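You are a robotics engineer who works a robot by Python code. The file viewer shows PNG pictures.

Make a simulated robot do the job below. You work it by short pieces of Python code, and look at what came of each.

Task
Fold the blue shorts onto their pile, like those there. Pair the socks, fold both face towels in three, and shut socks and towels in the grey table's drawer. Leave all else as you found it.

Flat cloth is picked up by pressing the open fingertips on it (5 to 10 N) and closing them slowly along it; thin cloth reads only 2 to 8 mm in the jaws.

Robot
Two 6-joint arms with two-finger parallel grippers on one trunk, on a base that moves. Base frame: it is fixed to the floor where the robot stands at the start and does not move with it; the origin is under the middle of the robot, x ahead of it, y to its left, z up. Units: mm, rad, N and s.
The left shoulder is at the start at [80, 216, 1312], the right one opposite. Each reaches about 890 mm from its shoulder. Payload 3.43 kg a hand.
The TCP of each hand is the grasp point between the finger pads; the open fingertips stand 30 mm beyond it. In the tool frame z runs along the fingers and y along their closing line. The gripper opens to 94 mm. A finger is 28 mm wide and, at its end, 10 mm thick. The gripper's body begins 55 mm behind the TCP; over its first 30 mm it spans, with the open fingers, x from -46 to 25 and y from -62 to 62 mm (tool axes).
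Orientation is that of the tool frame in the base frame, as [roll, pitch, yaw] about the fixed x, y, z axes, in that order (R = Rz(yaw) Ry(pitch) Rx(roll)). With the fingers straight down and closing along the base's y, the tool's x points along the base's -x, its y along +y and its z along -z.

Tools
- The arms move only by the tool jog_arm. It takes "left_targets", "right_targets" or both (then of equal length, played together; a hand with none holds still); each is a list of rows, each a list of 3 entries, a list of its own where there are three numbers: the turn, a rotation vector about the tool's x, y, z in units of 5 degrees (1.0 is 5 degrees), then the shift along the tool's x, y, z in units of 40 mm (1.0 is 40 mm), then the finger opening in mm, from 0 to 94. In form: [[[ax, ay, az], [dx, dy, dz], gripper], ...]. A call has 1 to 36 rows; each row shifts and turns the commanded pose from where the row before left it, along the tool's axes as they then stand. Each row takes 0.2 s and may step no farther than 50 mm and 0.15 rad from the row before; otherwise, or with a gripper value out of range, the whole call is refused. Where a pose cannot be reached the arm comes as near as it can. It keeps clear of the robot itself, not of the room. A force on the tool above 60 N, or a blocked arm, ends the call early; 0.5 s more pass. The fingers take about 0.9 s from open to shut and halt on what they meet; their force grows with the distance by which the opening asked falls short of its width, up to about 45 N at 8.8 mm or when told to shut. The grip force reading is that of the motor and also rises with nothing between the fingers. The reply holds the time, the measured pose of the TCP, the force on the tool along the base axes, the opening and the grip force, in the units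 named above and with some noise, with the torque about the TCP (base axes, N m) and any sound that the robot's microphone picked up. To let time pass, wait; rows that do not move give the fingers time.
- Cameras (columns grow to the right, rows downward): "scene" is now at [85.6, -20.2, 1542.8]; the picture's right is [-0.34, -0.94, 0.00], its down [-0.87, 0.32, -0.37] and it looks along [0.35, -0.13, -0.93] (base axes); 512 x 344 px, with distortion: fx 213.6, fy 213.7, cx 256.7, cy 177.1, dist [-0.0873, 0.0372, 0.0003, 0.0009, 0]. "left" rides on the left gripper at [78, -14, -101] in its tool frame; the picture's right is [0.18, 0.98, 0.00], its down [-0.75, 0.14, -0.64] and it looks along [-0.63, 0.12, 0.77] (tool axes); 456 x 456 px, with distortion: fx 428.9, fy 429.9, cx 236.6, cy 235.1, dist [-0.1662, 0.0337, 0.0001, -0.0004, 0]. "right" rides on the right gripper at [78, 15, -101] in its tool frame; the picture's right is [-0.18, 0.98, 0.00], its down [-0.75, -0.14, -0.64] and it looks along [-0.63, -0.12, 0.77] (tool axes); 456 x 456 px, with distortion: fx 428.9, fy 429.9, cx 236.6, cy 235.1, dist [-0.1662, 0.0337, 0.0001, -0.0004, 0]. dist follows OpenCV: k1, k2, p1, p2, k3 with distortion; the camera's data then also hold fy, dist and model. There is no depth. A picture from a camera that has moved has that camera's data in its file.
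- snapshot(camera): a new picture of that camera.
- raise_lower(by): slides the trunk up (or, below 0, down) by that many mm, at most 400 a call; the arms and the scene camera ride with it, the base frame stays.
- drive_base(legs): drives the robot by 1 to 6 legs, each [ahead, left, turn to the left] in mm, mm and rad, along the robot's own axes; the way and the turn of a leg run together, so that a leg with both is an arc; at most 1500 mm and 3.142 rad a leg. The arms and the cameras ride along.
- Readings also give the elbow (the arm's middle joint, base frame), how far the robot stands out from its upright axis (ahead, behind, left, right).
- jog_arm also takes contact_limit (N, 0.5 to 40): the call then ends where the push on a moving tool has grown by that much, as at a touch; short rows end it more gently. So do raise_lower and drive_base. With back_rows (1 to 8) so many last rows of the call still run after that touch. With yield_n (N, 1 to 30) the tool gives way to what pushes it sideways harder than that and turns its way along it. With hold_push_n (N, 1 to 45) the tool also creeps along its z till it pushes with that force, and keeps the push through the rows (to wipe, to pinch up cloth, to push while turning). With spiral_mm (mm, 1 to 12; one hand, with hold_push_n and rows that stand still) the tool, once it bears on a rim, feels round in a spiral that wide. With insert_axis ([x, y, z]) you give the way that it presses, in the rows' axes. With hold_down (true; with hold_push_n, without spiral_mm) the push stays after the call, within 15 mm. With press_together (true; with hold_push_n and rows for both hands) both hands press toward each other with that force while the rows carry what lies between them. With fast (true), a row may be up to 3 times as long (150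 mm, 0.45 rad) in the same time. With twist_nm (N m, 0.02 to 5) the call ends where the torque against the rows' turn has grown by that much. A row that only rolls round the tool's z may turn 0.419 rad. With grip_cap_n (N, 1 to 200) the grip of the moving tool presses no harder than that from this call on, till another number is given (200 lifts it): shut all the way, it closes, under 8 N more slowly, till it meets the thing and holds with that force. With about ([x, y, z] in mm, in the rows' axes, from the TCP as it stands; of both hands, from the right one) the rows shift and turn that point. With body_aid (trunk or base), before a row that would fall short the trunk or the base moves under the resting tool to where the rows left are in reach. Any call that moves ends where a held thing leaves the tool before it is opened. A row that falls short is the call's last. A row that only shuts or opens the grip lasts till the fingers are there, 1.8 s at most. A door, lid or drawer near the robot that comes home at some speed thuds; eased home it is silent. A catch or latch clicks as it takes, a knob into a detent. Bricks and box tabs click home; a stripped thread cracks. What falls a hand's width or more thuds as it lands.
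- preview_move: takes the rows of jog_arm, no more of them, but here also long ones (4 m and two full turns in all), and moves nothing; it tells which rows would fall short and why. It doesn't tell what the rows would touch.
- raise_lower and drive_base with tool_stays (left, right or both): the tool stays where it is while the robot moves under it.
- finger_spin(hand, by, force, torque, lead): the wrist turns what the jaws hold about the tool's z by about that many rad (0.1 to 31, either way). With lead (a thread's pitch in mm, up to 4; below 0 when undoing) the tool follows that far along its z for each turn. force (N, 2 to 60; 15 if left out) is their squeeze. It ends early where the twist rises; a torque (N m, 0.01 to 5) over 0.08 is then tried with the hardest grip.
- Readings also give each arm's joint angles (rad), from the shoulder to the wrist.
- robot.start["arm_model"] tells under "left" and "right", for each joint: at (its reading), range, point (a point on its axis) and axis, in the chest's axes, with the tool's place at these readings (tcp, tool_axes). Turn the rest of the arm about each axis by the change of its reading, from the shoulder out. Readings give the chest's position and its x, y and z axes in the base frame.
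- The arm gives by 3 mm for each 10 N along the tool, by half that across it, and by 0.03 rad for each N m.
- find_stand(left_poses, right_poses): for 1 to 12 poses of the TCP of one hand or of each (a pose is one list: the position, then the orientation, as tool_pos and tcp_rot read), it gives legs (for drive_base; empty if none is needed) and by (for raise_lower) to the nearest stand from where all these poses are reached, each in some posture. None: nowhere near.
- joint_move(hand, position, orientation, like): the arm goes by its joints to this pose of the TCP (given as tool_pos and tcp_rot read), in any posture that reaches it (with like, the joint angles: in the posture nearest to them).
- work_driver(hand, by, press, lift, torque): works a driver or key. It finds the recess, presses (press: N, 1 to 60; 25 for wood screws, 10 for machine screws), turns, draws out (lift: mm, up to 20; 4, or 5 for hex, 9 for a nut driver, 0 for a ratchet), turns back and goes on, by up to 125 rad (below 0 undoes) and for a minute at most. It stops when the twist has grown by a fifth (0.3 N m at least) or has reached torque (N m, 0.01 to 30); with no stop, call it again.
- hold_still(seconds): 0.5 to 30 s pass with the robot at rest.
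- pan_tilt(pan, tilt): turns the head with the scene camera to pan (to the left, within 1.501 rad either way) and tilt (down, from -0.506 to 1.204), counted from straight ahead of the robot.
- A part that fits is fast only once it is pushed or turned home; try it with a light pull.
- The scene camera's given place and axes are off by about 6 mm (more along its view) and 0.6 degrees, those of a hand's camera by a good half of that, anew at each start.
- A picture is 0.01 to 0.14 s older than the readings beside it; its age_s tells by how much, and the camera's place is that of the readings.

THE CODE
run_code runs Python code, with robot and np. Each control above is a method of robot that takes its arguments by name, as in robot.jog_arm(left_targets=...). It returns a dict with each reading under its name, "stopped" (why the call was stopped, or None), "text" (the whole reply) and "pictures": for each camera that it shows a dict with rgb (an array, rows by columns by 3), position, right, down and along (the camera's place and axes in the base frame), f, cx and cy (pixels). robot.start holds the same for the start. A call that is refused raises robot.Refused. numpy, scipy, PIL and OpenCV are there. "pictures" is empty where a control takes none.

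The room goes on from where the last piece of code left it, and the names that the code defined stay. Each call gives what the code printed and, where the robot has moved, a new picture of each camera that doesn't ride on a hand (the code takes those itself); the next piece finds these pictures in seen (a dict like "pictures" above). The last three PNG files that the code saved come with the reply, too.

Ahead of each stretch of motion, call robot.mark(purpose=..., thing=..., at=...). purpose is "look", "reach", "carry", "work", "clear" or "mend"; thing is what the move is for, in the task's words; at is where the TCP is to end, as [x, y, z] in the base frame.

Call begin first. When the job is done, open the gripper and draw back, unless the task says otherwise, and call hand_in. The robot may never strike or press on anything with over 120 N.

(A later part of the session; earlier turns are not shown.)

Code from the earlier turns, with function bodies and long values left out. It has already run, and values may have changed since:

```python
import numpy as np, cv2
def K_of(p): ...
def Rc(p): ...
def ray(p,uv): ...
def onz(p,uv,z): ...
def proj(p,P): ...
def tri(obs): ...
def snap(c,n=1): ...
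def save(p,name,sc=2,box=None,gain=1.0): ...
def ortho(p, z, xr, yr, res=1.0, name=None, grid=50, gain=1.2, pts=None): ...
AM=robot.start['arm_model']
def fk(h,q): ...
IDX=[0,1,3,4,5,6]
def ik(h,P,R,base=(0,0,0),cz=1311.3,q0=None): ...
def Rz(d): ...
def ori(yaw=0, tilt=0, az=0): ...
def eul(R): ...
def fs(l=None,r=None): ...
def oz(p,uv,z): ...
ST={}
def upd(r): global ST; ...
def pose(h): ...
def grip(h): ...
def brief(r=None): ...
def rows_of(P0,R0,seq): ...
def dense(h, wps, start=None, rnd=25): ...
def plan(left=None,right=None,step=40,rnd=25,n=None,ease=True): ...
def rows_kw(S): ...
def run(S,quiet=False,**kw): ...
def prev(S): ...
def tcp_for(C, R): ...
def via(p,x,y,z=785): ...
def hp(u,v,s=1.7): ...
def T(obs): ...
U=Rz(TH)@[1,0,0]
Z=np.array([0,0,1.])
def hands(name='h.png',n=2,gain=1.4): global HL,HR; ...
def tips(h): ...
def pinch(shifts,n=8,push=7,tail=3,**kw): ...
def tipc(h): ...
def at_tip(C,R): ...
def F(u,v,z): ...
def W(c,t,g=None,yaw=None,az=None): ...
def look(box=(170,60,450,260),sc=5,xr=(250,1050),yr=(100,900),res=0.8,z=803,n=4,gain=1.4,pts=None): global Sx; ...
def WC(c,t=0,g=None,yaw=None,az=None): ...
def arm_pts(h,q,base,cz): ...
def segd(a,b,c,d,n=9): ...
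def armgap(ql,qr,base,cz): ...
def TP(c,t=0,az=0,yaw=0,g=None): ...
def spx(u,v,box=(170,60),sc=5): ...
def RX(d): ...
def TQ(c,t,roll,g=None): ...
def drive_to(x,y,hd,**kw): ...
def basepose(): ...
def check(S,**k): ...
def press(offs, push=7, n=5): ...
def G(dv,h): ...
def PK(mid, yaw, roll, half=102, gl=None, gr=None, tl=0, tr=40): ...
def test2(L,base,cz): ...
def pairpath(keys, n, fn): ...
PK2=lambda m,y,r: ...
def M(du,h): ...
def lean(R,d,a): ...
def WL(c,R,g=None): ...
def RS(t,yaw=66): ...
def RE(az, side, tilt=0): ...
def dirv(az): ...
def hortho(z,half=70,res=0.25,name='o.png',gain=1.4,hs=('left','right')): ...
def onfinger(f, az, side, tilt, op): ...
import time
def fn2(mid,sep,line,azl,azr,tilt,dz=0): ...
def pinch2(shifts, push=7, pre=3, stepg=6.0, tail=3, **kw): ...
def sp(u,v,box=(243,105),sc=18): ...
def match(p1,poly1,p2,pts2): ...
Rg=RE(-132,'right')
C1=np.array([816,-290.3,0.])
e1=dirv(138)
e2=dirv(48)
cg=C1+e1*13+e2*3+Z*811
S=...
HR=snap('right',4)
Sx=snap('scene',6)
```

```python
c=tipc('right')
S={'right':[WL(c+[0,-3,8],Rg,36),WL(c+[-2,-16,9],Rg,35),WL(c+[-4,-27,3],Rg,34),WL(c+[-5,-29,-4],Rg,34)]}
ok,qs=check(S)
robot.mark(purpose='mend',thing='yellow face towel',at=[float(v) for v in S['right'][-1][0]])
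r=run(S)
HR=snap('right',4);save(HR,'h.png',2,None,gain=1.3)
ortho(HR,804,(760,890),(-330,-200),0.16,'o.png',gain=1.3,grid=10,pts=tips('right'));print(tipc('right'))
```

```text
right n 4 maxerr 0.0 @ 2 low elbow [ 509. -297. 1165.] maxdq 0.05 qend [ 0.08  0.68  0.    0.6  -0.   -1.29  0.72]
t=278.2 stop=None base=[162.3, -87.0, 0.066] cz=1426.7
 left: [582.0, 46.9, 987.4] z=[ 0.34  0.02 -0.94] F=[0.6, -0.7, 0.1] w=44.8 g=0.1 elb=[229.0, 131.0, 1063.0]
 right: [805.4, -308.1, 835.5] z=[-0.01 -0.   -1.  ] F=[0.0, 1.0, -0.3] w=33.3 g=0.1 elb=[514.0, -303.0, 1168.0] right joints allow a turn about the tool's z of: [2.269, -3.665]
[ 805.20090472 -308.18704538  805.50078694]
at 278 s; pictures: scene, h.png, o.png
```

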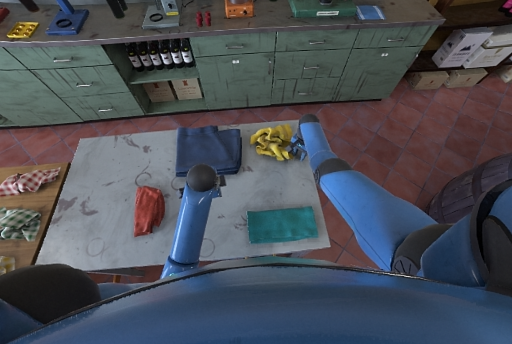

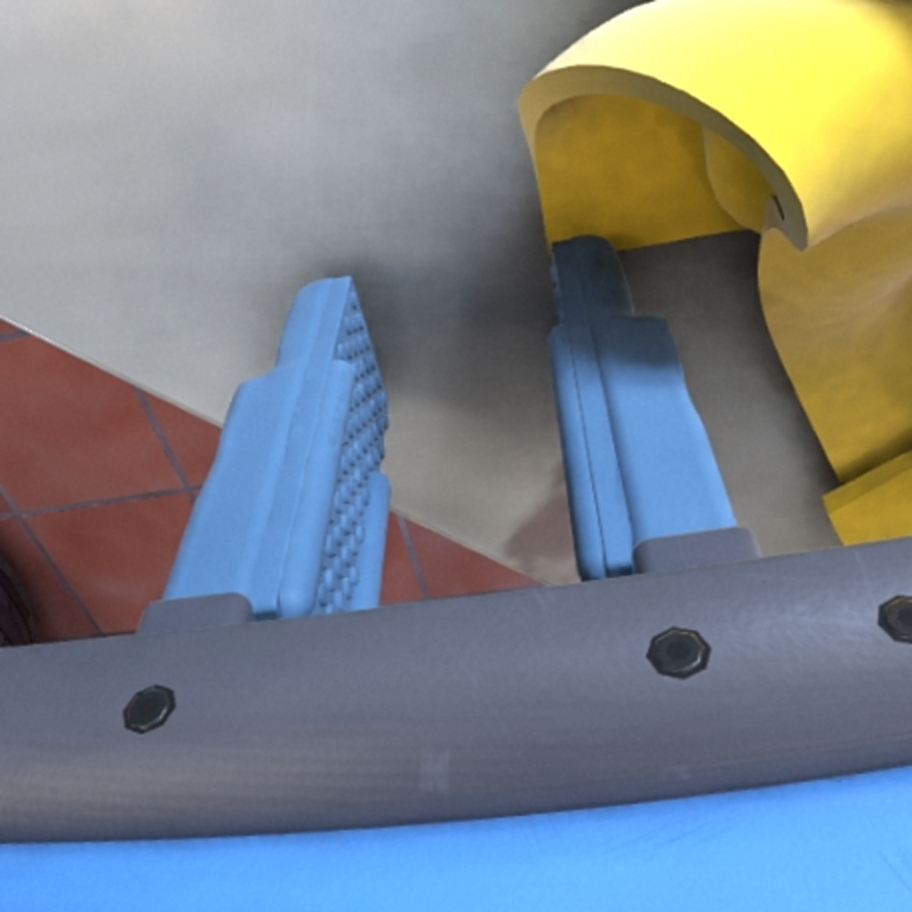

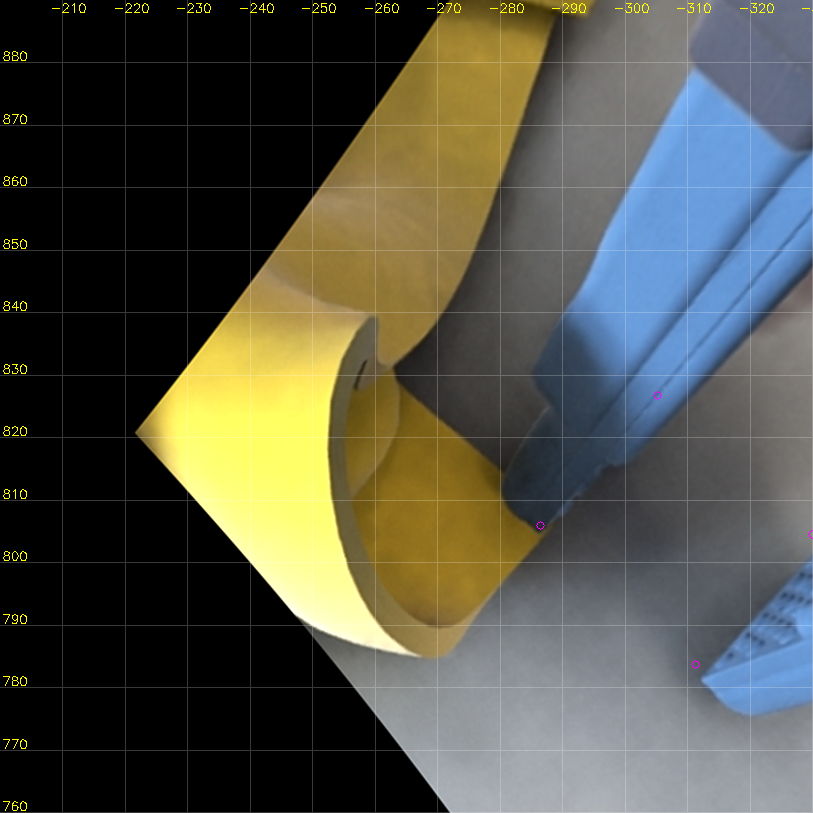

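```python
c=tipc('right');cg=np.array([798.5,-279.5,808.5])
S={'right':[WL([804,-306,810],Rg,34),WL([801.5,-295,810.5],Rg,34),WL([799,-284,810],Rg,34),WL(cg,Rg,34)]}
robot.mark(purpose='reach',thing='yellow face towel',at=[float(v) for v in S['right'][-1][0]])
r=run(S)
HR=snap('right',4);save(HR,'h.png',2,None,gain=1.3)
ortho(HR,804,(760,890),(-330,-200),0.16,'o.png',gain=1.3,grid=10,pts=tips('right'));print(tipc('right'))
```

```text
t=279.9 stop=None base=[162.3, -87.0, 0.066] cz=1426.7
 left: [581.9, 46.7, 987.3] z=[ 0.34  0.02 -0.94] F=[0.6, -0.7, 0.1] w=44.8 g=0.1 elb=[229.0, 131.0, 1063.0]
 right: [797.3, -279.9, 839.0] z=[ 0. -0. -1.] F=[-1.3, -0.3, -0.3] w=33.3 g=0.1 elb=[496.0, -290.0, 1152.0] right joints allow a turn about the tool's z of: [2.094, -3.665]
[ 797.31272717 -279.97563659  809.00009805]
at 280 s; pictures: scene, h.png, o.png
```

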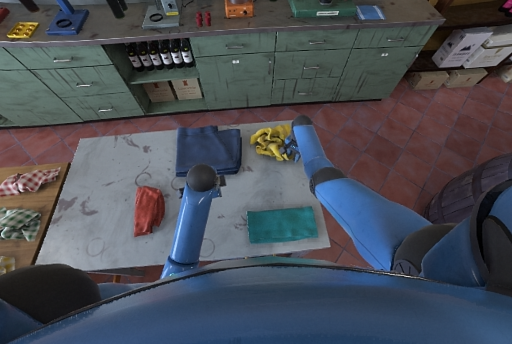

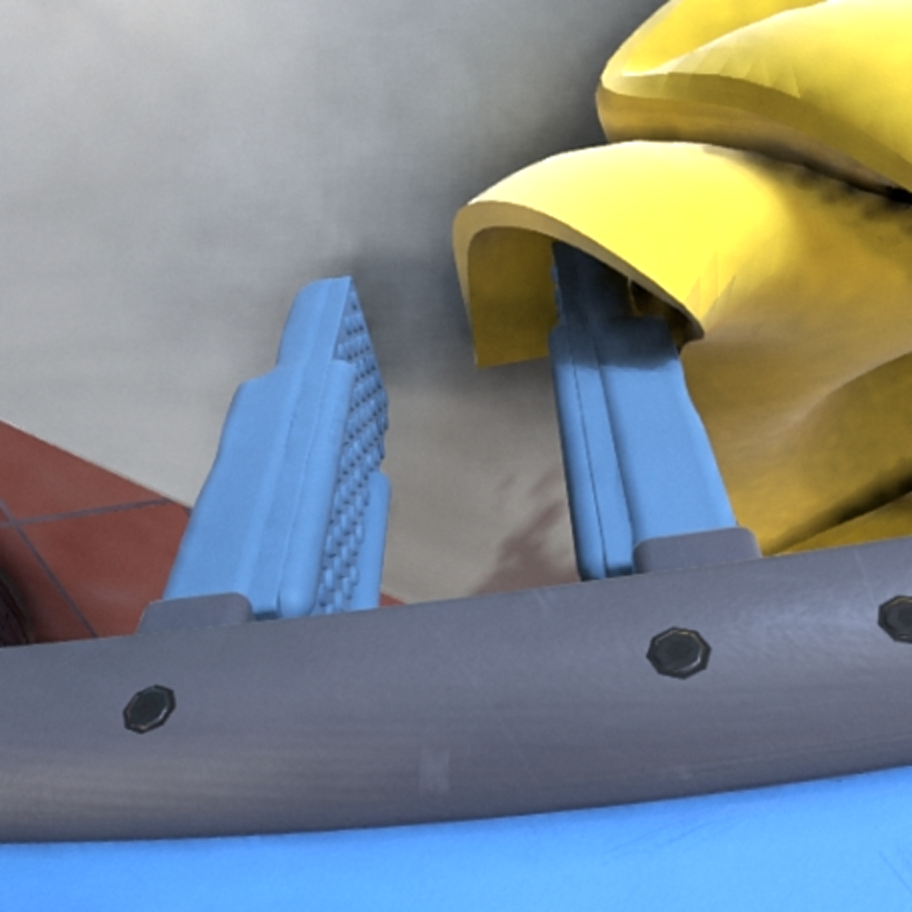

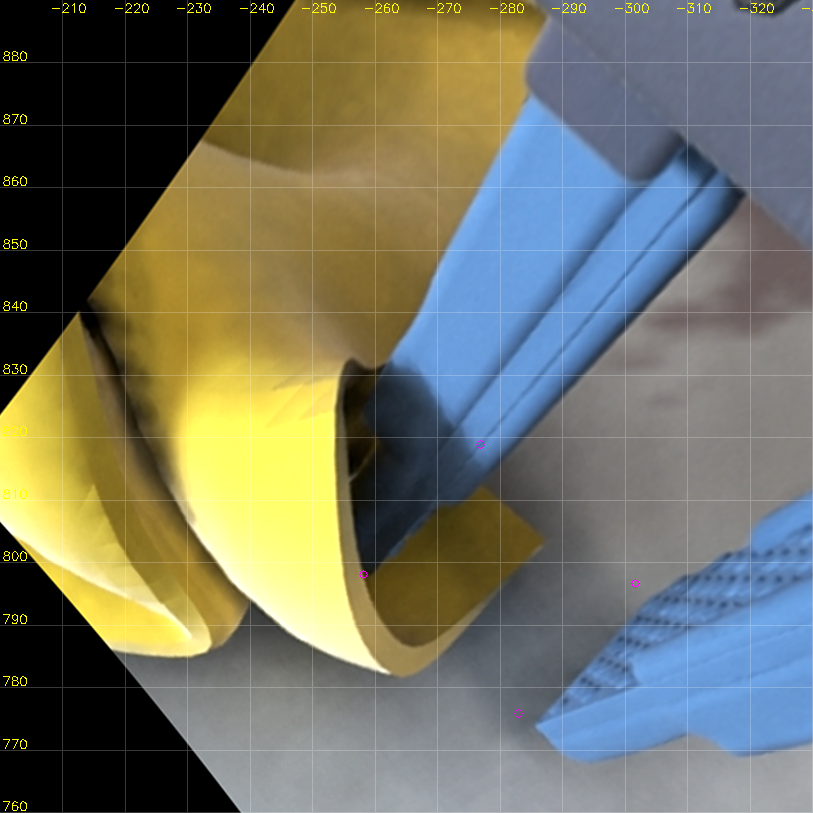

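```python
e2=dirv(48);e1=dirv(138)
r=press({'right':e2*6+e1*3-Z*2.5},5,n=3);print(tipc('right'),ST['right_wrist_force'])
r=pinch2({'right':e2*11},push=5,pre=0,stepg=7)
HR=snap('right',4);save(HR,'h.png',2,None,gain=1.3)
```

```text
[ 799.67656602 -273.10452992  803.60009805] [-2.0, -0.9, 6.0]
t=283.0 stop=None base=[162.2, -87.0, 0.066] cz=1426.7
 left: [581.2, 46.7, 987.7] z=[ 0.34  0.02 -0.94] F=[0.1, -0.5, -0.9] w=44.8 g=0.1 elb=[229.0, 131.0, 1063.0]
 right: [807.3, -265.7, 833.8] z=[ 0. -0. -1.] F=[-1.8, -1.2, 4.8] w=0.6 g=0.2 elb=[518.0, -283.0, 1173.0] right joints allow a turn about the tool's z of: [2.094, -3.665]
at 283 s; pictures: scene, h.png
```

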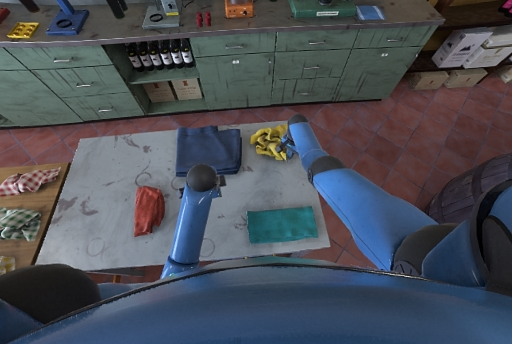

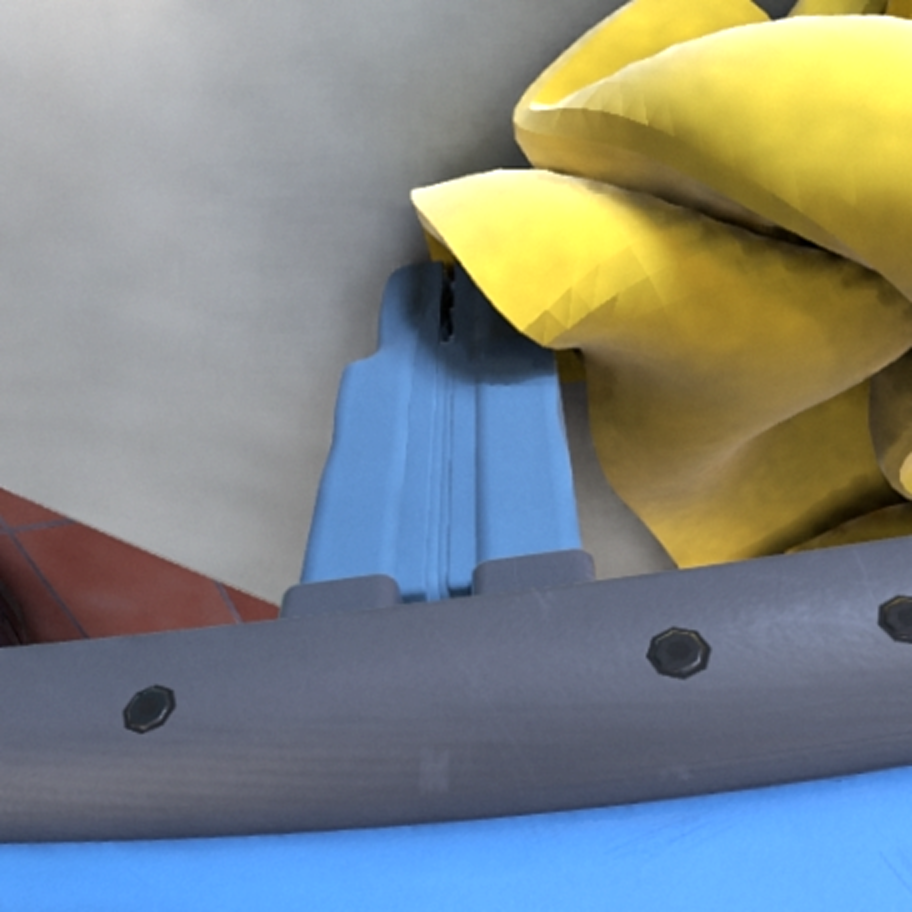

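```python
P,R=pose('right')
d=dirv(-140)
S={'right':[(P+d*s,R,0) for s in (5,14,26,40,54,66,75,80)]}
robot.mark(purpose='work',thing='yellow face towel',at=[float(v) for v in S['right'][-1][0]])
r=run(S,hold_push_n=5.5)
HR=snap('right',4);save(HR,'h.png',2,None,gain=1.3);Y3=HR
Sx=snap('scene',6);save(Sx,'s.png',8,(235,105,335,185),gain=1.3);print(tipc('right'))
```

```text
t=285.1 stop=None base=[162.3, -87.0, 0.066] cz=1426.7
 left: [581.4, 47.0, 987.5] z=[ 0.34  0.02 -0.94] F=[0.1, -0.5, -0.8] w=44.8 g=0.0 elb=[229.0, 131.0, 1063.0]
 right: [747.1, -316.0, 833.5] z=[ 0.01  0.   -1.  ] F=[1.2, 2.3, 6.3] w=0.8 g=0.5 elb=[434.0, -306.0, 1109.0] right joints allow a turn about the tool's z of: [2.269, -3.665]
[ 747.3218816  -315.93454728  803.50089194]
at 285 s; pictures: scene, h.png, s.png
```

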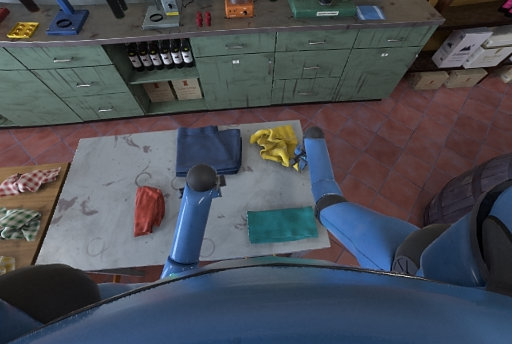

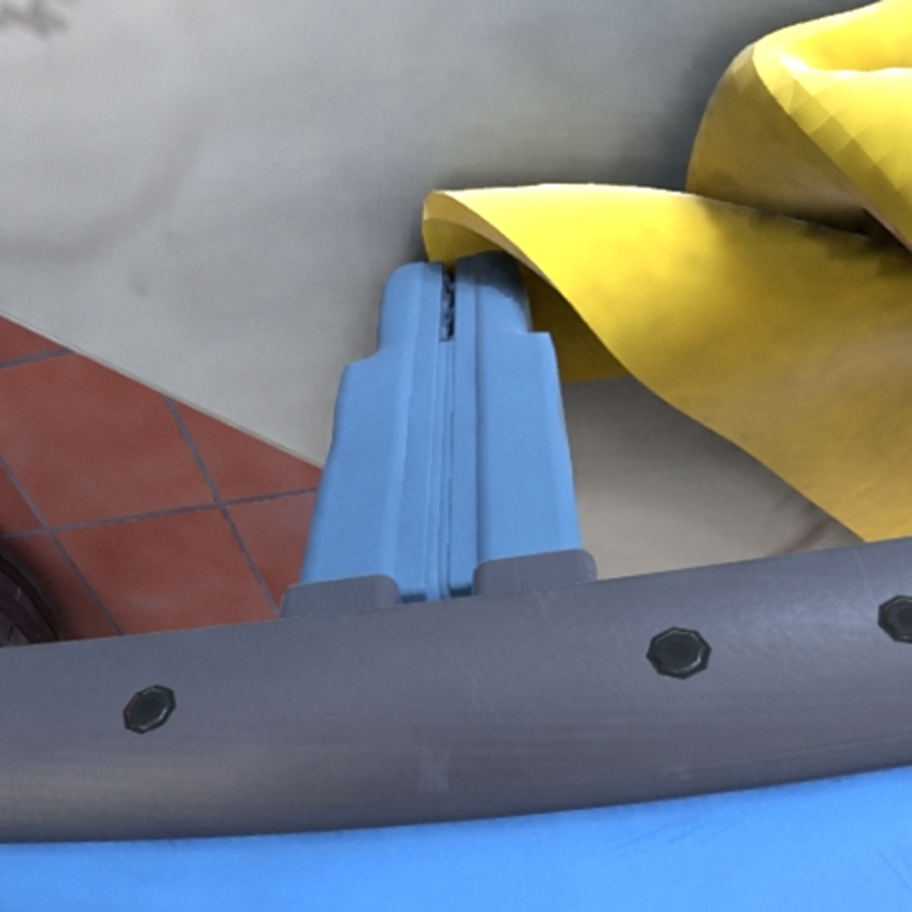

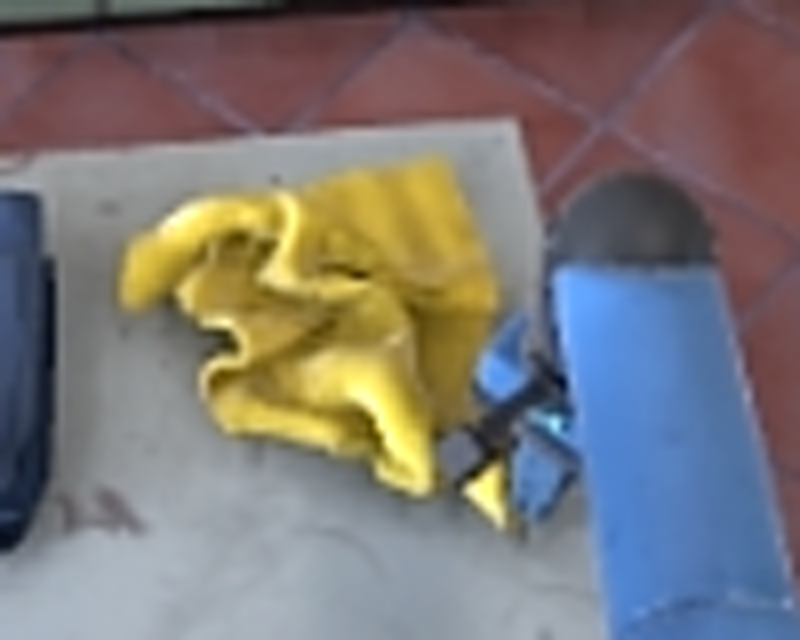

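```python
print(onz(Y3,hp(425,200,2),815),onz(Y3,hp(425,200,2),825),onz(Y3,hp(600,185,2),815),onz(Y3,hp(600,380,2),803),onz(Y3,hp(430,255,2),808))
c=tipc('right');Rg2=RE(-42,'right');e1=dirv(138);e2=dirv(48)
cg=c+e1*20+e2*12;cg[2]=812+3
S=plan(right=[WL(c+Z*16-e1*4,RE(-126,'right'),4),WL(c+Z*44+e1*6+e2*4,RE(-85,'right'),36),WL(cg+Z*22,RE(-48,'right'),52),WL(cg,Rg2,52)],step=46,rnd=10)
ok,qs=check(S)
robot.mark(purpose='reach',thing='yellow face towel',at=[float(v) for v in S['right'][-1][0]])
r=run(S)
HR=snap('right',4);save(HR,'h.png',2,None,gain=1.3)
ortho(HR,806,(690,820),(-360,-230),0.16,'o.png',gain=1.3,grid=10,pts=tips('right'));print(tipc('right'))
```

```text
[[ 723.20245452 -295.8973166   815.        ]] [[ 721.15224997 -292.31420688  825.        ]] [[ 742.11974674 -278.6047637   815.        ]] [[ 771.77400333 -309.27243827  803.        ]] [[ 730.69997797 -305.58898105  808.        ]]
right n 13 maxerr 0.0 @ 12 low elbow [ 423. -298. 1103.] maxdq 0.13 qend [ 0.05  0.38  0.    1.13 -0.   -1.52 -0.83]
t=288.4 stop=None base=[162.3, -87.0, 0.066] cz=1426.7
 left: [581.8, 46.7, 987.4] z=[ 0.34  0.02 -0.94] F=[0.0, 0.6, 0.6] w=44.8 g=0.0 elb=[229.0, 131.0, 1063.0]
 right: [738.7, -295.0, 841.9] z=[-0.01 -0.   -1.  ] F=[-1.2, 0.1, 0.2] w=53.0 g=0.1 elb=[425.0, -298.0, 1104.0] right joints allow a turn about the tool's z of: [3.84, -2.094]
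[ 738.47996778 -295.08544547  811.9009286 ]
at 288 s; pictures: scene, h.png, o.png
```

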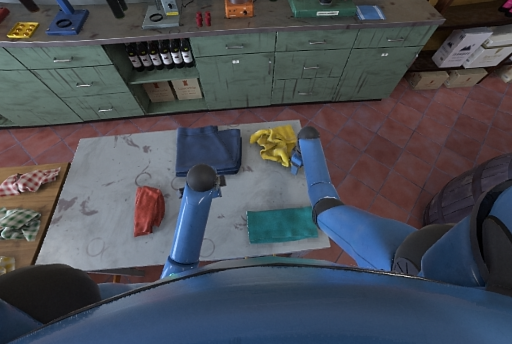

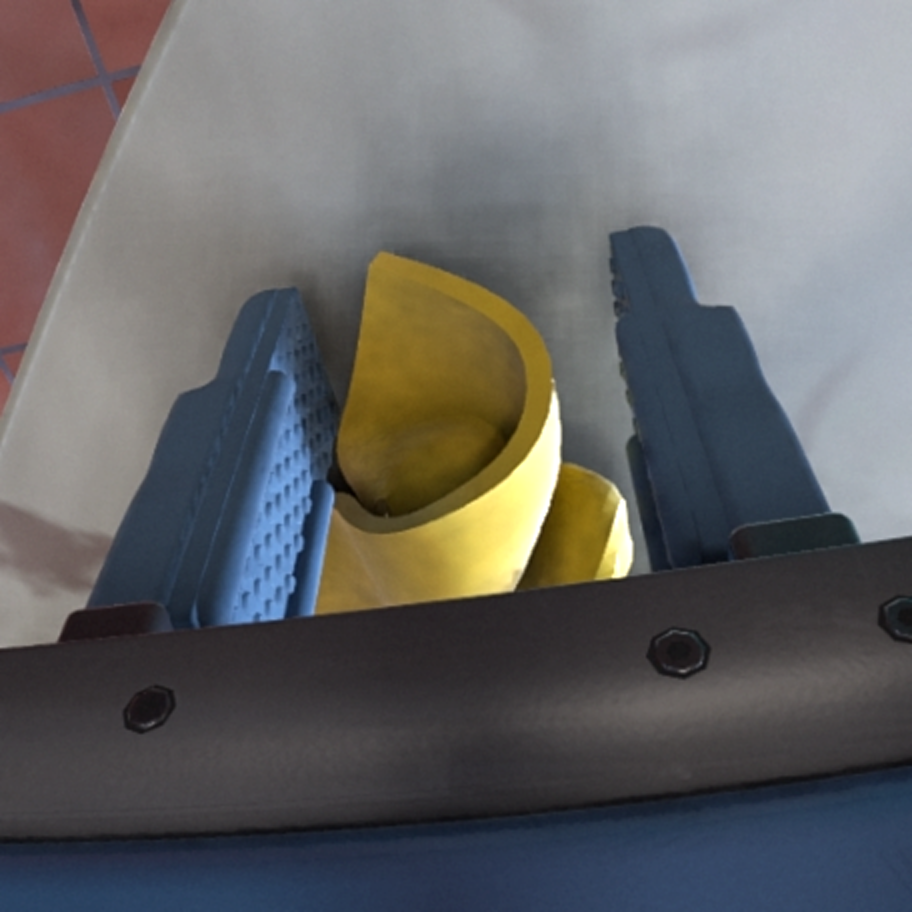

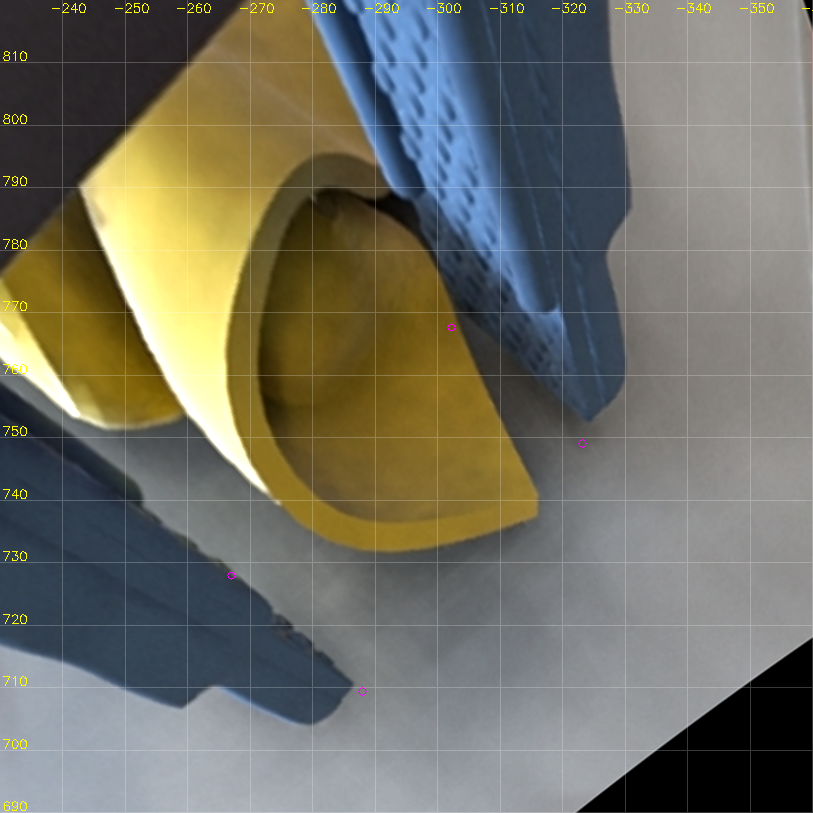

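```python
c=tipc('right');e2=dirv(48)
c1=c+e2*4;c1[2]=803.5
S={'right':[WL(c+e2*2-Z*5,Rg2,52),WL(c1,Rg2,48),WL(c1+e2*.5,Rg2,38),WL(c1+e2*1,Rg2,26),WL(c1+e2*1.5,Rg2,14),WL(c1+e2*2,Rg2,0),WL(c1+e2*2+Z*.5,Rg2,0),WL(c1+e2*2+Z*1,Rg2,0)]}
robot.mark(purpose='reach',thing='yellow face towel',at=[float(v) for v in S['right'][-1][0]])
r=run(S)
HR=snap('right',4);save(HR,'h.png',2,None,gain=1.3)
```

```text
t=296.4 stop=None base=[162.3, -87.0, 0.066] cz=1426.7
 left: [581.8, 46.8, 987.4] z=[ 0.34  0.02 -0.94] F=[0.0, 0.5, 0.7] w=44.8 g=0.1 elb=[229.0, 131.0, 1063.0]
 right: [742.0, -290.5, 835.0] z=[ 0. -0. -1.] F=[-0.4, 0.7, 1.1] w=7.0 g=19.0 elb=[428.0, -296.0, 1105.1] right joints allow a turn about the tool's z of: [3.84, -2.094]
at 296 s; pictures: scene, h.png
```

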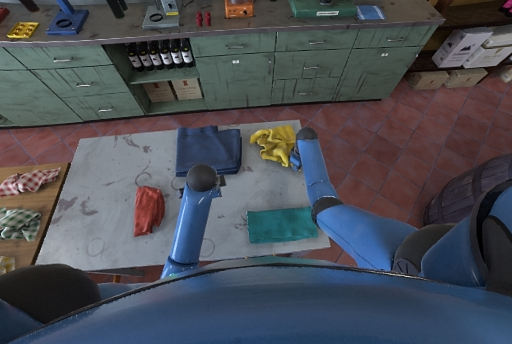

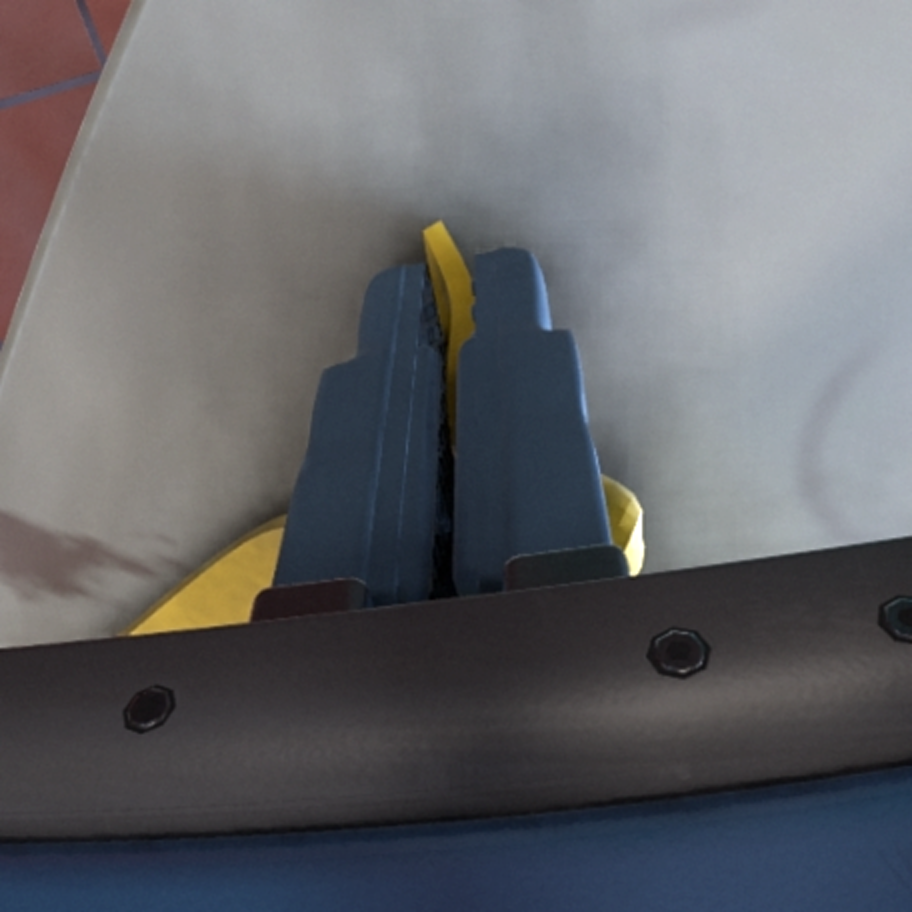

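```python
q0=np.array(ST['right_joint angles']);b=basepose();print(b,q0,np.round(np.array(AM['right']['range']),2))
for az in (0,20,40):
  for yaw in (az+180,az+150,az+120,az+90):
    for tl in (55,70):
        R=ori(yaw,tl,az)
        out=[]
        for s in (q0,q0+np.r_[0,0,0,0,0,0,3.]):
            q,e=ik('right',at_tip([745,-150,1315],R),R,b,1427,s);out.append((np.round(q[IDX],2).tolist(),round(e)))
        print(az,yaw,tl,out)
```

```text
(163.5, -89.1, 0.06374118925970425) [ 0.044  0.387  0.     1.094 -0.005 -1.478 -0.813] [[-1.87  1.87]
 [-1.15  2.16]
 [ 0.    0.  ]
 [ 0.03  2.57]
 [-2.86  2.86]
 [-2.01  2.01]
 [-3.    3.  ]]
0 180 55 [([-0.4, 0.58, 2.35, -0.41, -1.99, -3.0], 7), ([-0.42, 0.6, 2.36, -0.5, -2.01, 3.0], 44)]
0 180 70 [([-0.45, 0.39, 2.43, -0.48, -1.64, -2.99], 0), ([-0.41, 0.46, 2.46, -0.44, -1.77, 3.0], 53)]
0 150 55 [([-0.4, 0.59, 2.35, -0.42, -2.0, -2.52], 0), ([-0.48, 0.63, 2.4, -0.72, -2.01, 3.0], 140)]
0 150 70 [([-0.45, 0.39, 2.43, -0.48, -1.64, -2.46], 0), ([-0.0, 0.03, 2.39, 0.51, -0.88, 3.0], 153)]
0 120 55 [([-0.4, 0.59, 2.35, -0.42, -2.0, -2.0], 0), ([-0.08, -0.12, 2.17, 1.16, -0.26, 3.0], 230)]
0 120 70 [([-0.45, 0.39, 2.43, -0.48, -1.64, -1.94], 0), ([-0.16, -0.11, 2.16, 1.16, -0.1, 3.0], 182)]
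0 90 55 [([-0.4, 0.59, 2.35, -0.42, -2.0, -1.47], 0), ([-0.4, 0.59, 2.35, 2.72, 2.0, 1.67], 0)]
0 90 70 [([-0.45, 0.39, 2.43, -0.48, -1.64, -1.42], 0), ([-0.45, 0.39, 2.43, 2.66, 1.64, 1.73], 0)]
20 200 55 [([-0.18, 0.57, 2.4, 0.15, -2.01, -3.0], 29), ([-0.22, 0.57, 2.4, 0.02, -2.01, 3.0], 23)]
20 200 70 [([-0.23, 0.37, 2.49, 0.03, -1.64, -3.0], 32), ([-0.17, 0.35, 2.48, 0.13, -1.61, 3.0], 22)]
20 170 55 [([-0.2, 0.57, 2.4, 0.08, -2.01, -2.63], 1), ([-0.3, 0.58, 2.41, -0.24, -2.01, 3.0], 121)]
20 170 70 [([-0.19, 0.36, 2.49, 0.09, -1.63, -2.64], 0), ([0.06, 0.13, 2.38, 0.65, -1.13, 3.0], 108)]
20 140 55 [([-0.2, 0.57, 2.4, 0.08, -2.01, -2.11], 1), ([0.11, -0.01, 2.23, 1.07, -0.81, 3.0], 204)]
20 140 70 [([-0.19, 0.36, 2.49, 0.09, -1.63, -2.12], 0), ([0.03, -0.05, 2.21, 1.17, -0.59, 3.0], 158)]
20 110 55 [([-0.2, 0.57, 2.4, 0.08, -2.01, -1.59], 1), ([-0.36, 0.58, 2.39, 2.86, 2.01, 1.5], 40)]
20 110 70 [([-0.19, 0.36, 2.49, 0.09, -1.63, -1.6], 0), ([-0.38, 0.36, 2.48, 2.86, 1.62, 1.59], 41)]
40 220 55 [([0.0, 0.61, 2.34, 0.63, -2.01, -3.0], 52), ([-0.01, 0.6, 2.32, 0.55, -1.99, 3.0], 0)]
40 220 70 [([0.01, 0.5, 2.43, 0.59, -1.81, -3.0], 62), ([0.04, 0.41, 2.39, 0.63, -1.65, 2.93], 0)]
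40 190 55 [([-0.01, 0.6, 2.32, 0.55, -1.99, -2.76], 0), ([0.06, 0.48, 2.28, 0.63, -1.77, 3.0], 94)]
40 190 70 [([0.04, 0.41, 2.39, 0.63, -1.65, -2.83], 0), ([0.14, 0.28, 2.3, 0.88, -1.38, 3.0], 71)]
40 160 55 [([-0.01, 0.6, 2.32, 0.55, -1.99, -2.24], 0), ([0.2, 0.22, 2.16, 1.08, -1.27, 3.0], 175)]
40 160 70 [([0.04, 0.41, 2.39, 0.63, -1.65, -2.31], 0), ([0.17, 0.11, 2.15, 1.25, -1.03, 3.0], 137)]
40 130 55 [([-0.01, 0.6, 2.32, 0.55, -1.99, -1.71], 0), ([0.02, -0.04, 2.06, 1.56, -0.58, 3.0], 229)]
40 130 70 [([0.04, 0.41, 2.39, 0.63, -1.65, -1.78], 0), ([-0.03, -0.05, 2.07, 1.69, -0.49, 3.0], 182)]
at 296 s; pictures: none, as the robot has not moved
```

```python
S=plan(right=[WL([760,-275,880],ori(58,5,10)),WL([795,-235,1030],ori(100,30,15)),WL([790,-195,1180],ori(140,52,18)),WL([755,-150,1318],ori(170,70,20))],step=44,rnd=30)
ok,qs=check(S);prev(S)
if ok:
    robot.mark(purpose='carry',thing='yellow face towel',at=[float(v) for v in S['right'][-1][0]])
    r=run(S)
```

```text
right n 22 maxerr 0.0 @ 15 low elbow [ 390. -283. 1088.] maxdq 0.13 qend [-0.18  0.39  0.    2.46  0.09 -1.62 -2.65]
every row is in reach
t=301.3 stop=None base=[162.3, -87.0, 0.066] cz=1426.7
 left: [581.9, 46.6, 987.4] z=[ 0.34  0.02 -0.94] F=[0.0, 0.6, 0.6] w=44.8 g=0.1 elb=[229.0, 131.0, 1063.0]
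 right: [730.3, -161.6, 1328.3] z=[ 0.88  0.33 -0.34] F=[0.8, 1.4, 0.8] w=7.0 g=18.9 elb=[425.0, -258.0, 1106.0] right joints allow a turn about the tool's z of: [5.585, -0.349]
at 301 s; pictures: scene
```

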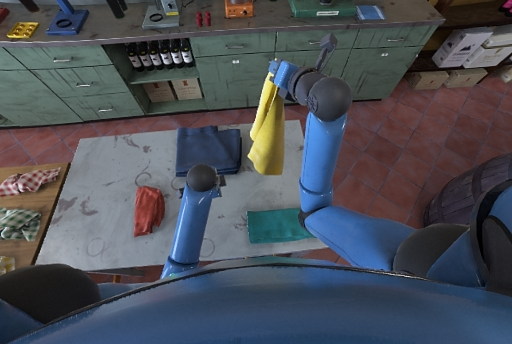

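```python
time.sleep(2)
Sx=snap('scene',4);save(Sx,'s.png',5,(190,40,370,220),gain=1.2)
hands(gain=1.2)
```

```text
at 306 s; pictures: s.png, h.png
```

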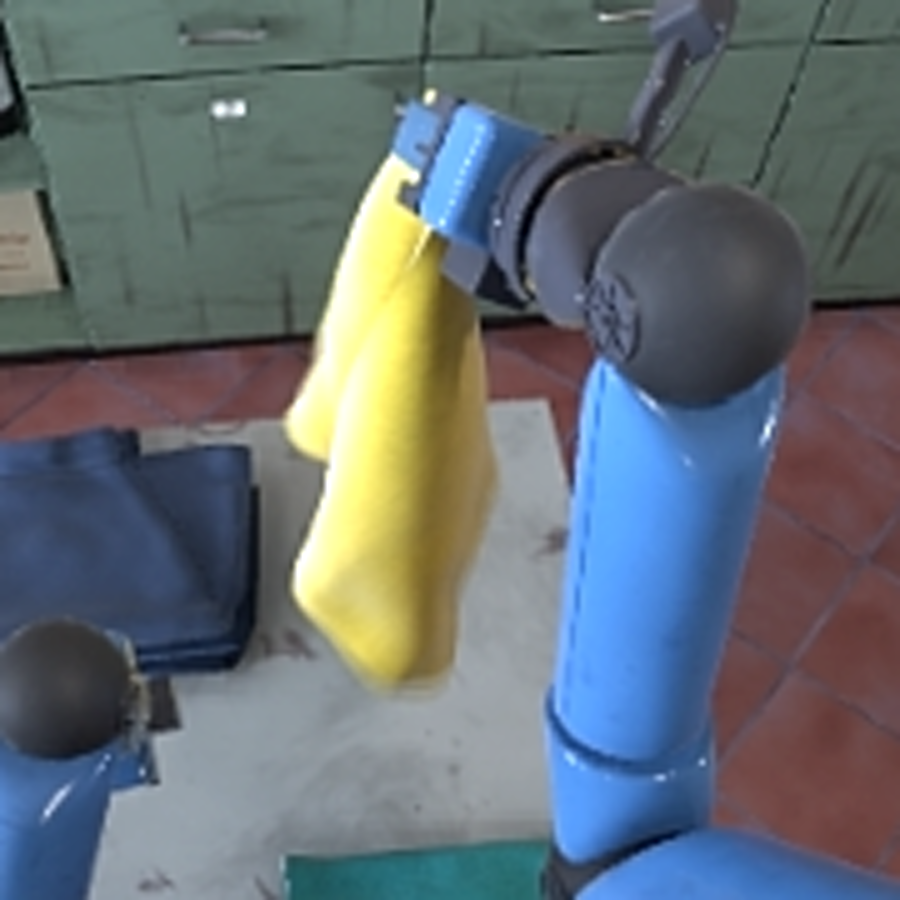

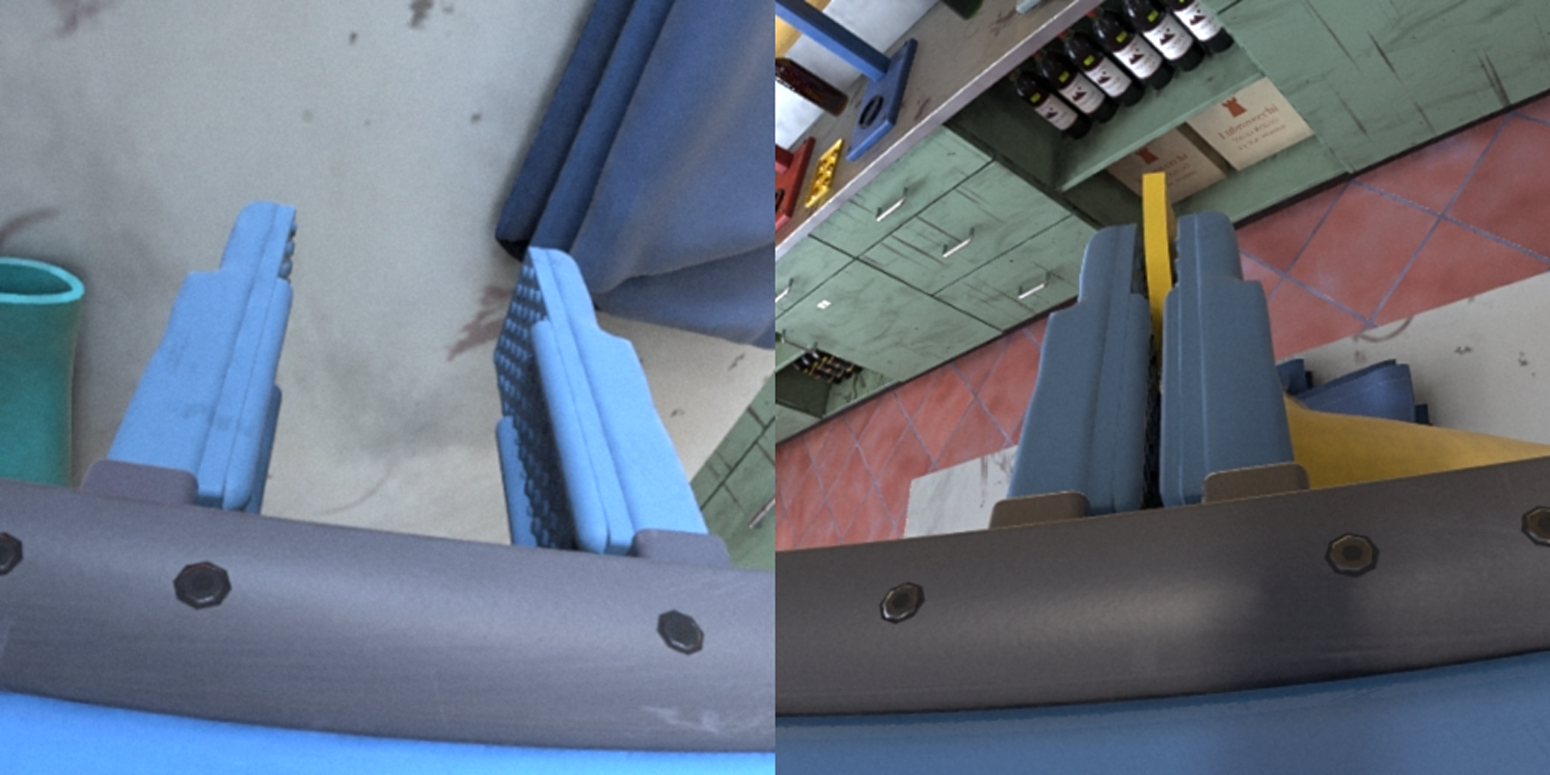

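```python
time.sleep(3)
Sx=snap('scene',1);save(Sx,'s.png',8,(230,55,310,190),gain=1.1)
for uv in [(268,177),(248,125),(249,158),(289,135)]:
    print(uv,[np.round(onz(Sx,uv,z)[0]).tolist() for z in (830,870,920,980,1040)])
```

```text
(268, 177) [[682.0, -154.0, 830.0], [662.0, -151.0, 870.0], [636.0, -147.0, 920.0], [606.0, -142.0, 980.0], [575.0, -138.0, 1040.0]]
(248, 125) [[978.0, -71.0, 830.0], [944.0, -72.0, 870.0], [901.0, -73.0, 920.0], [849.0, -75.0, 980.0], [797.0, -76.0, 1040.0]]
(249, 158) [[783.0, -73.0, 830.0], [758.0, -74.0, 870.0], [726.0, -75.0, 920.0], [689.0, -76.0, 980.0], [651.0, -77.0, 1040.0]]
(289, 135) [[908.0, -271.0, 830.0], [877.0, -262.0, 870.0], [838.0, -251.0, 920.0], [792.0, -238.0, 980.0], [745.0, -225.0, 1040.0]]
at 309 s; pictures: s.png
```

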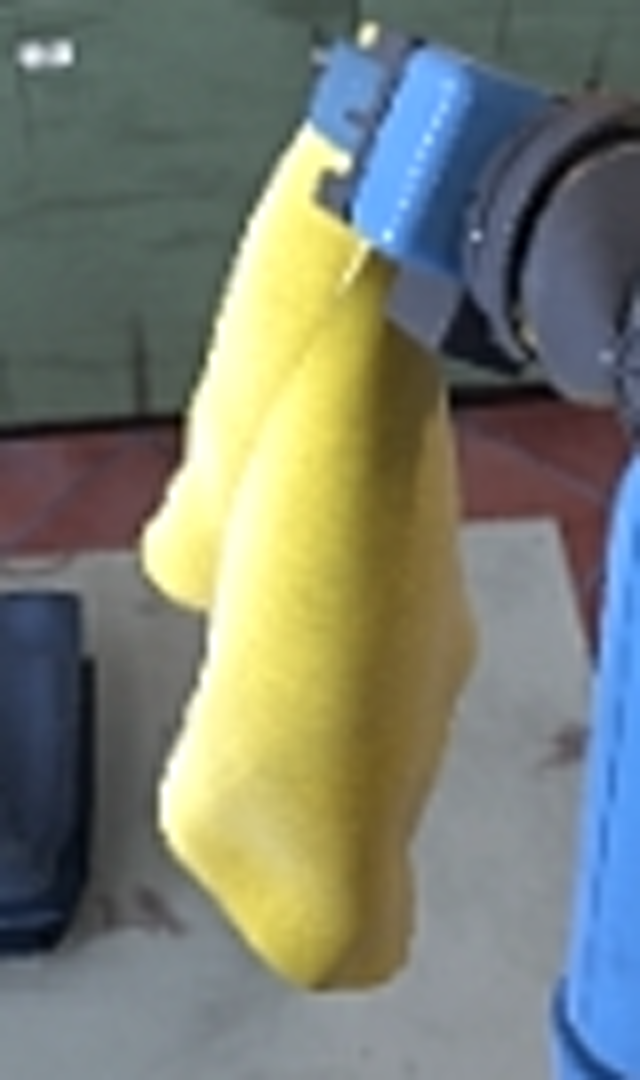

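```python
robot.mark(purpose='carry',thing='yellow face towel',at=[640,40,1328])
r=drive_to(72,112,3.6)
# left hand: level with the second corner, fingers toward the towel, camera on top
b=basepose();q0=np.array(ST['left_joint angles']);print(b,q0,tipc('right'))
for az in (-30,-50,-70):
  for yaw in (az+180,az+90,az-90):
    for tl in (60,80):
        R=ori(yaw,tl,az);tip=np.array([690,90,1060.])-R[:,2]*130
        out=[]
        for s in (q0,q0+np.r_[0,0,0,0,0,0,3.]):
            q,e=ik('left',at_tip(tip,R),R,b,1427,s);out.append((np.round(q[IDX],2).tolist(),round(e)))
        print(az,yaw,tl,out)
```

```text
t=312.2 stop=None base=[72.9, 109.2, 0.063] cz=1426.7
 left: [491.3, 246.9, 987.4] z=[ 0.34  0.02 -0.94] F=[0.2, 0.9, 1.1] w=44.8 g=0.1 elb=[139.0, 331.0, 1063.0]
 right: [639.3, 38.7, 1328.4] z=[ 0.88  0.32 -0.34] F=[1.3, 1.4, 0.8] w=7.0 g=17.8 elb=[334.0, -59.0, 1106.0]
(72.5, 112.4, 0.061639080626555265) [-0.368 -0.103  0.     2.168 -0.124 -1.74  -1.129] [ 665.74160507   48.43549456 1318.10137548]
-30 150 60 [([-0.51, -0.06, 2.32, -0.09, -1.2, -3.0], 44), ([-0.36, -0.03, 2.31, 0.21, -1.25, 2.96], 0)]
-30 150 80 [([-0.49, -0.3, 2.14, -0.13, -0.42, -3.0], 33), ([-0.32, -0.29, 2.14, 0.54, -0.53, 2.62], 0)]
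-30 60 60 [([-0.36, -0.03, 2.31, 0.21, -1.25, 1.39], 0), ([-0.36, -0.03, 2.31, 0.21, -1.25, 1.39], 0)]
-30 60 80 [([-0.32, -0.29, 2.14, 0.54, -0.53, 1.05], 0), ([-0.32, -0.29, 2.14, 0.54, -0.53, 1.05], 0)]
-30 -120 60 [([-0.36, -0.03, 2.31, 0.21, -1.25, -1.75], 0), ([-0.43, -0.29, 1.97, 1.67, -0.07, 3.0], 139)]
-30 -120 80 [([-0.32, -0.29, 2.14, 0.54, -0.53, -2.1], 0), ([-0.36, -0.32, 1.95, 1.69, -0.18, 3.0], 55)]
-50 130 60 [([-0.4, 0.02, 2.28, 0.11, -1.28, -3.0], 123), ([-0.06, 0.11, 2.14, 0.73, -1.45, 2.5], 0)]
-50 130 80 [([0.04, -0.08, 1.96, -1.96, 1.08, -1.11], 0), ([0.04, -0.08, 1.96, 1.18, -1.08, 2.03], 0)]
-50 40 60 [([-0.06, 0.11, 2.14, 0.73, -1.45, 0.93], 0), ([-0.06, 0.11, 2.14, 0.73, -1.45, 0.93], 0)]
-50 40 80 [([0.04, -0.08, 1.96, 1.18, -1.08, 0.46], 0), ([0.04, -0.08, 1.96, 1.18, -1.08, 0.46], 0)]
-50 -140 60 [([-0.06, 0.11, 2.14, 0.73, -1.45, -2.21], 0), ([0.02, -0.07, 1.83, 1.44, -0.95, 3.0], 139)]
-50 -140 80 [([0.04, -0.08, 1.96, 1.18, -1.08, -2.68], 0), ([0.04, -0.11, 1.75, 1.61, -0.95, 3.0], 65)]
-70 110 60 [([-0.08, 0.38, 2.11, 0.78, -1.84, -3.0], 185), ([0.06, 0.35, 1.8, 1.01, -1.68, 2.18], 0)]
-70 110 80 [([0.16, 0.24, 1.57, -1.77, 1.49, -1.31], 0), ([0.16, 0.24, 1.57, 1.37, -1.49, 1.83], 0)]
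-70 20 60 [([0.06, 0.35, 1.8, 1.01, -1.68, 0.61], 0), ([0.06, 0.35, 1.8, 1.01, -1.68, 0.61], 0)]
-70 20 80 [([0.16, 0.24, 1.57, 1.37, -1.49, 0.26], 0), ([0.16, 0.24, 1.57, 1.37, -1.49, 0.26], 0)]
-70 -160 60 [([0.06, 0.35, 1.8, 1.01, -1.68, -2.53], 0), ([0.13, 0.37, 1.44, 1.31, -1.56, 3.0], 115)]
-70 -160 80 [([0.16, 0.24, 1.57, 1.37, -1.49, -2.88], 0), ([0.17, 0.29, 1.33, 1.54, -1.49, 3.0], 56)]
at 312 s; pictures: scene
```

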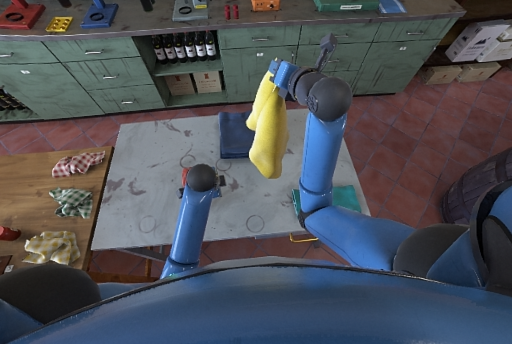

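```python
Rl=ori(-72,52,-72)
S=plan(left=[WL([672,255,1095],Rl,60)],step=44)
ok,qs=check(S);prev(S)
if ok:
    robot.mark(purpose='reach',thing='yellow face towel',at=[float(v) for v in S['left'][-1][0]])
    r=run(S)
    time.sleep(2)
    HL=snap('left',1);Sx=snap('scene',1)
    cv2.imwrite('h.png',cv2.resize(np.clip(HL['rgb'][::-1,::-1]*1.1,0,255).astype(np.uint8),None,fx=2,fy=2,interpolation=cv2.INTER_CUBIC)[:,:,::-1])
    save(Sx,'s.png',6,(170,50,330,200),gain=1.1)
```

```text
left n 8 maxerr 0.0 @ 0 low elbow [ 152.  329. 1063.] maxdq 0.16 qend [ 0.14  0.45  0.    1.63  0.93 -1.8  -1.1 ]
every row is in reach
t=318.4 stop=None base=[72.9, 109.0, 0.063] cz=1426.7
 left: [665.0, 276.8, 1113.9] z=[ 0.24 -0.75 -0.61] F=[-2.6, -1.7, 1.8] w=59.8 g=0.2 elb=[327.0, 370.0, 1117.0]
 right: [639.6, 37.2, 1328.1] z=[ 0.88  0.32 -0.34] F=[1.5, 1.5, 0.9] w=7.0 g=18.6 elb=[334.0, -59.0, 1106.0] left joints allow a turn about the tool's z of: [1.92, -4.014]
at 320 s; pictures: scene, h.png, s.png
```

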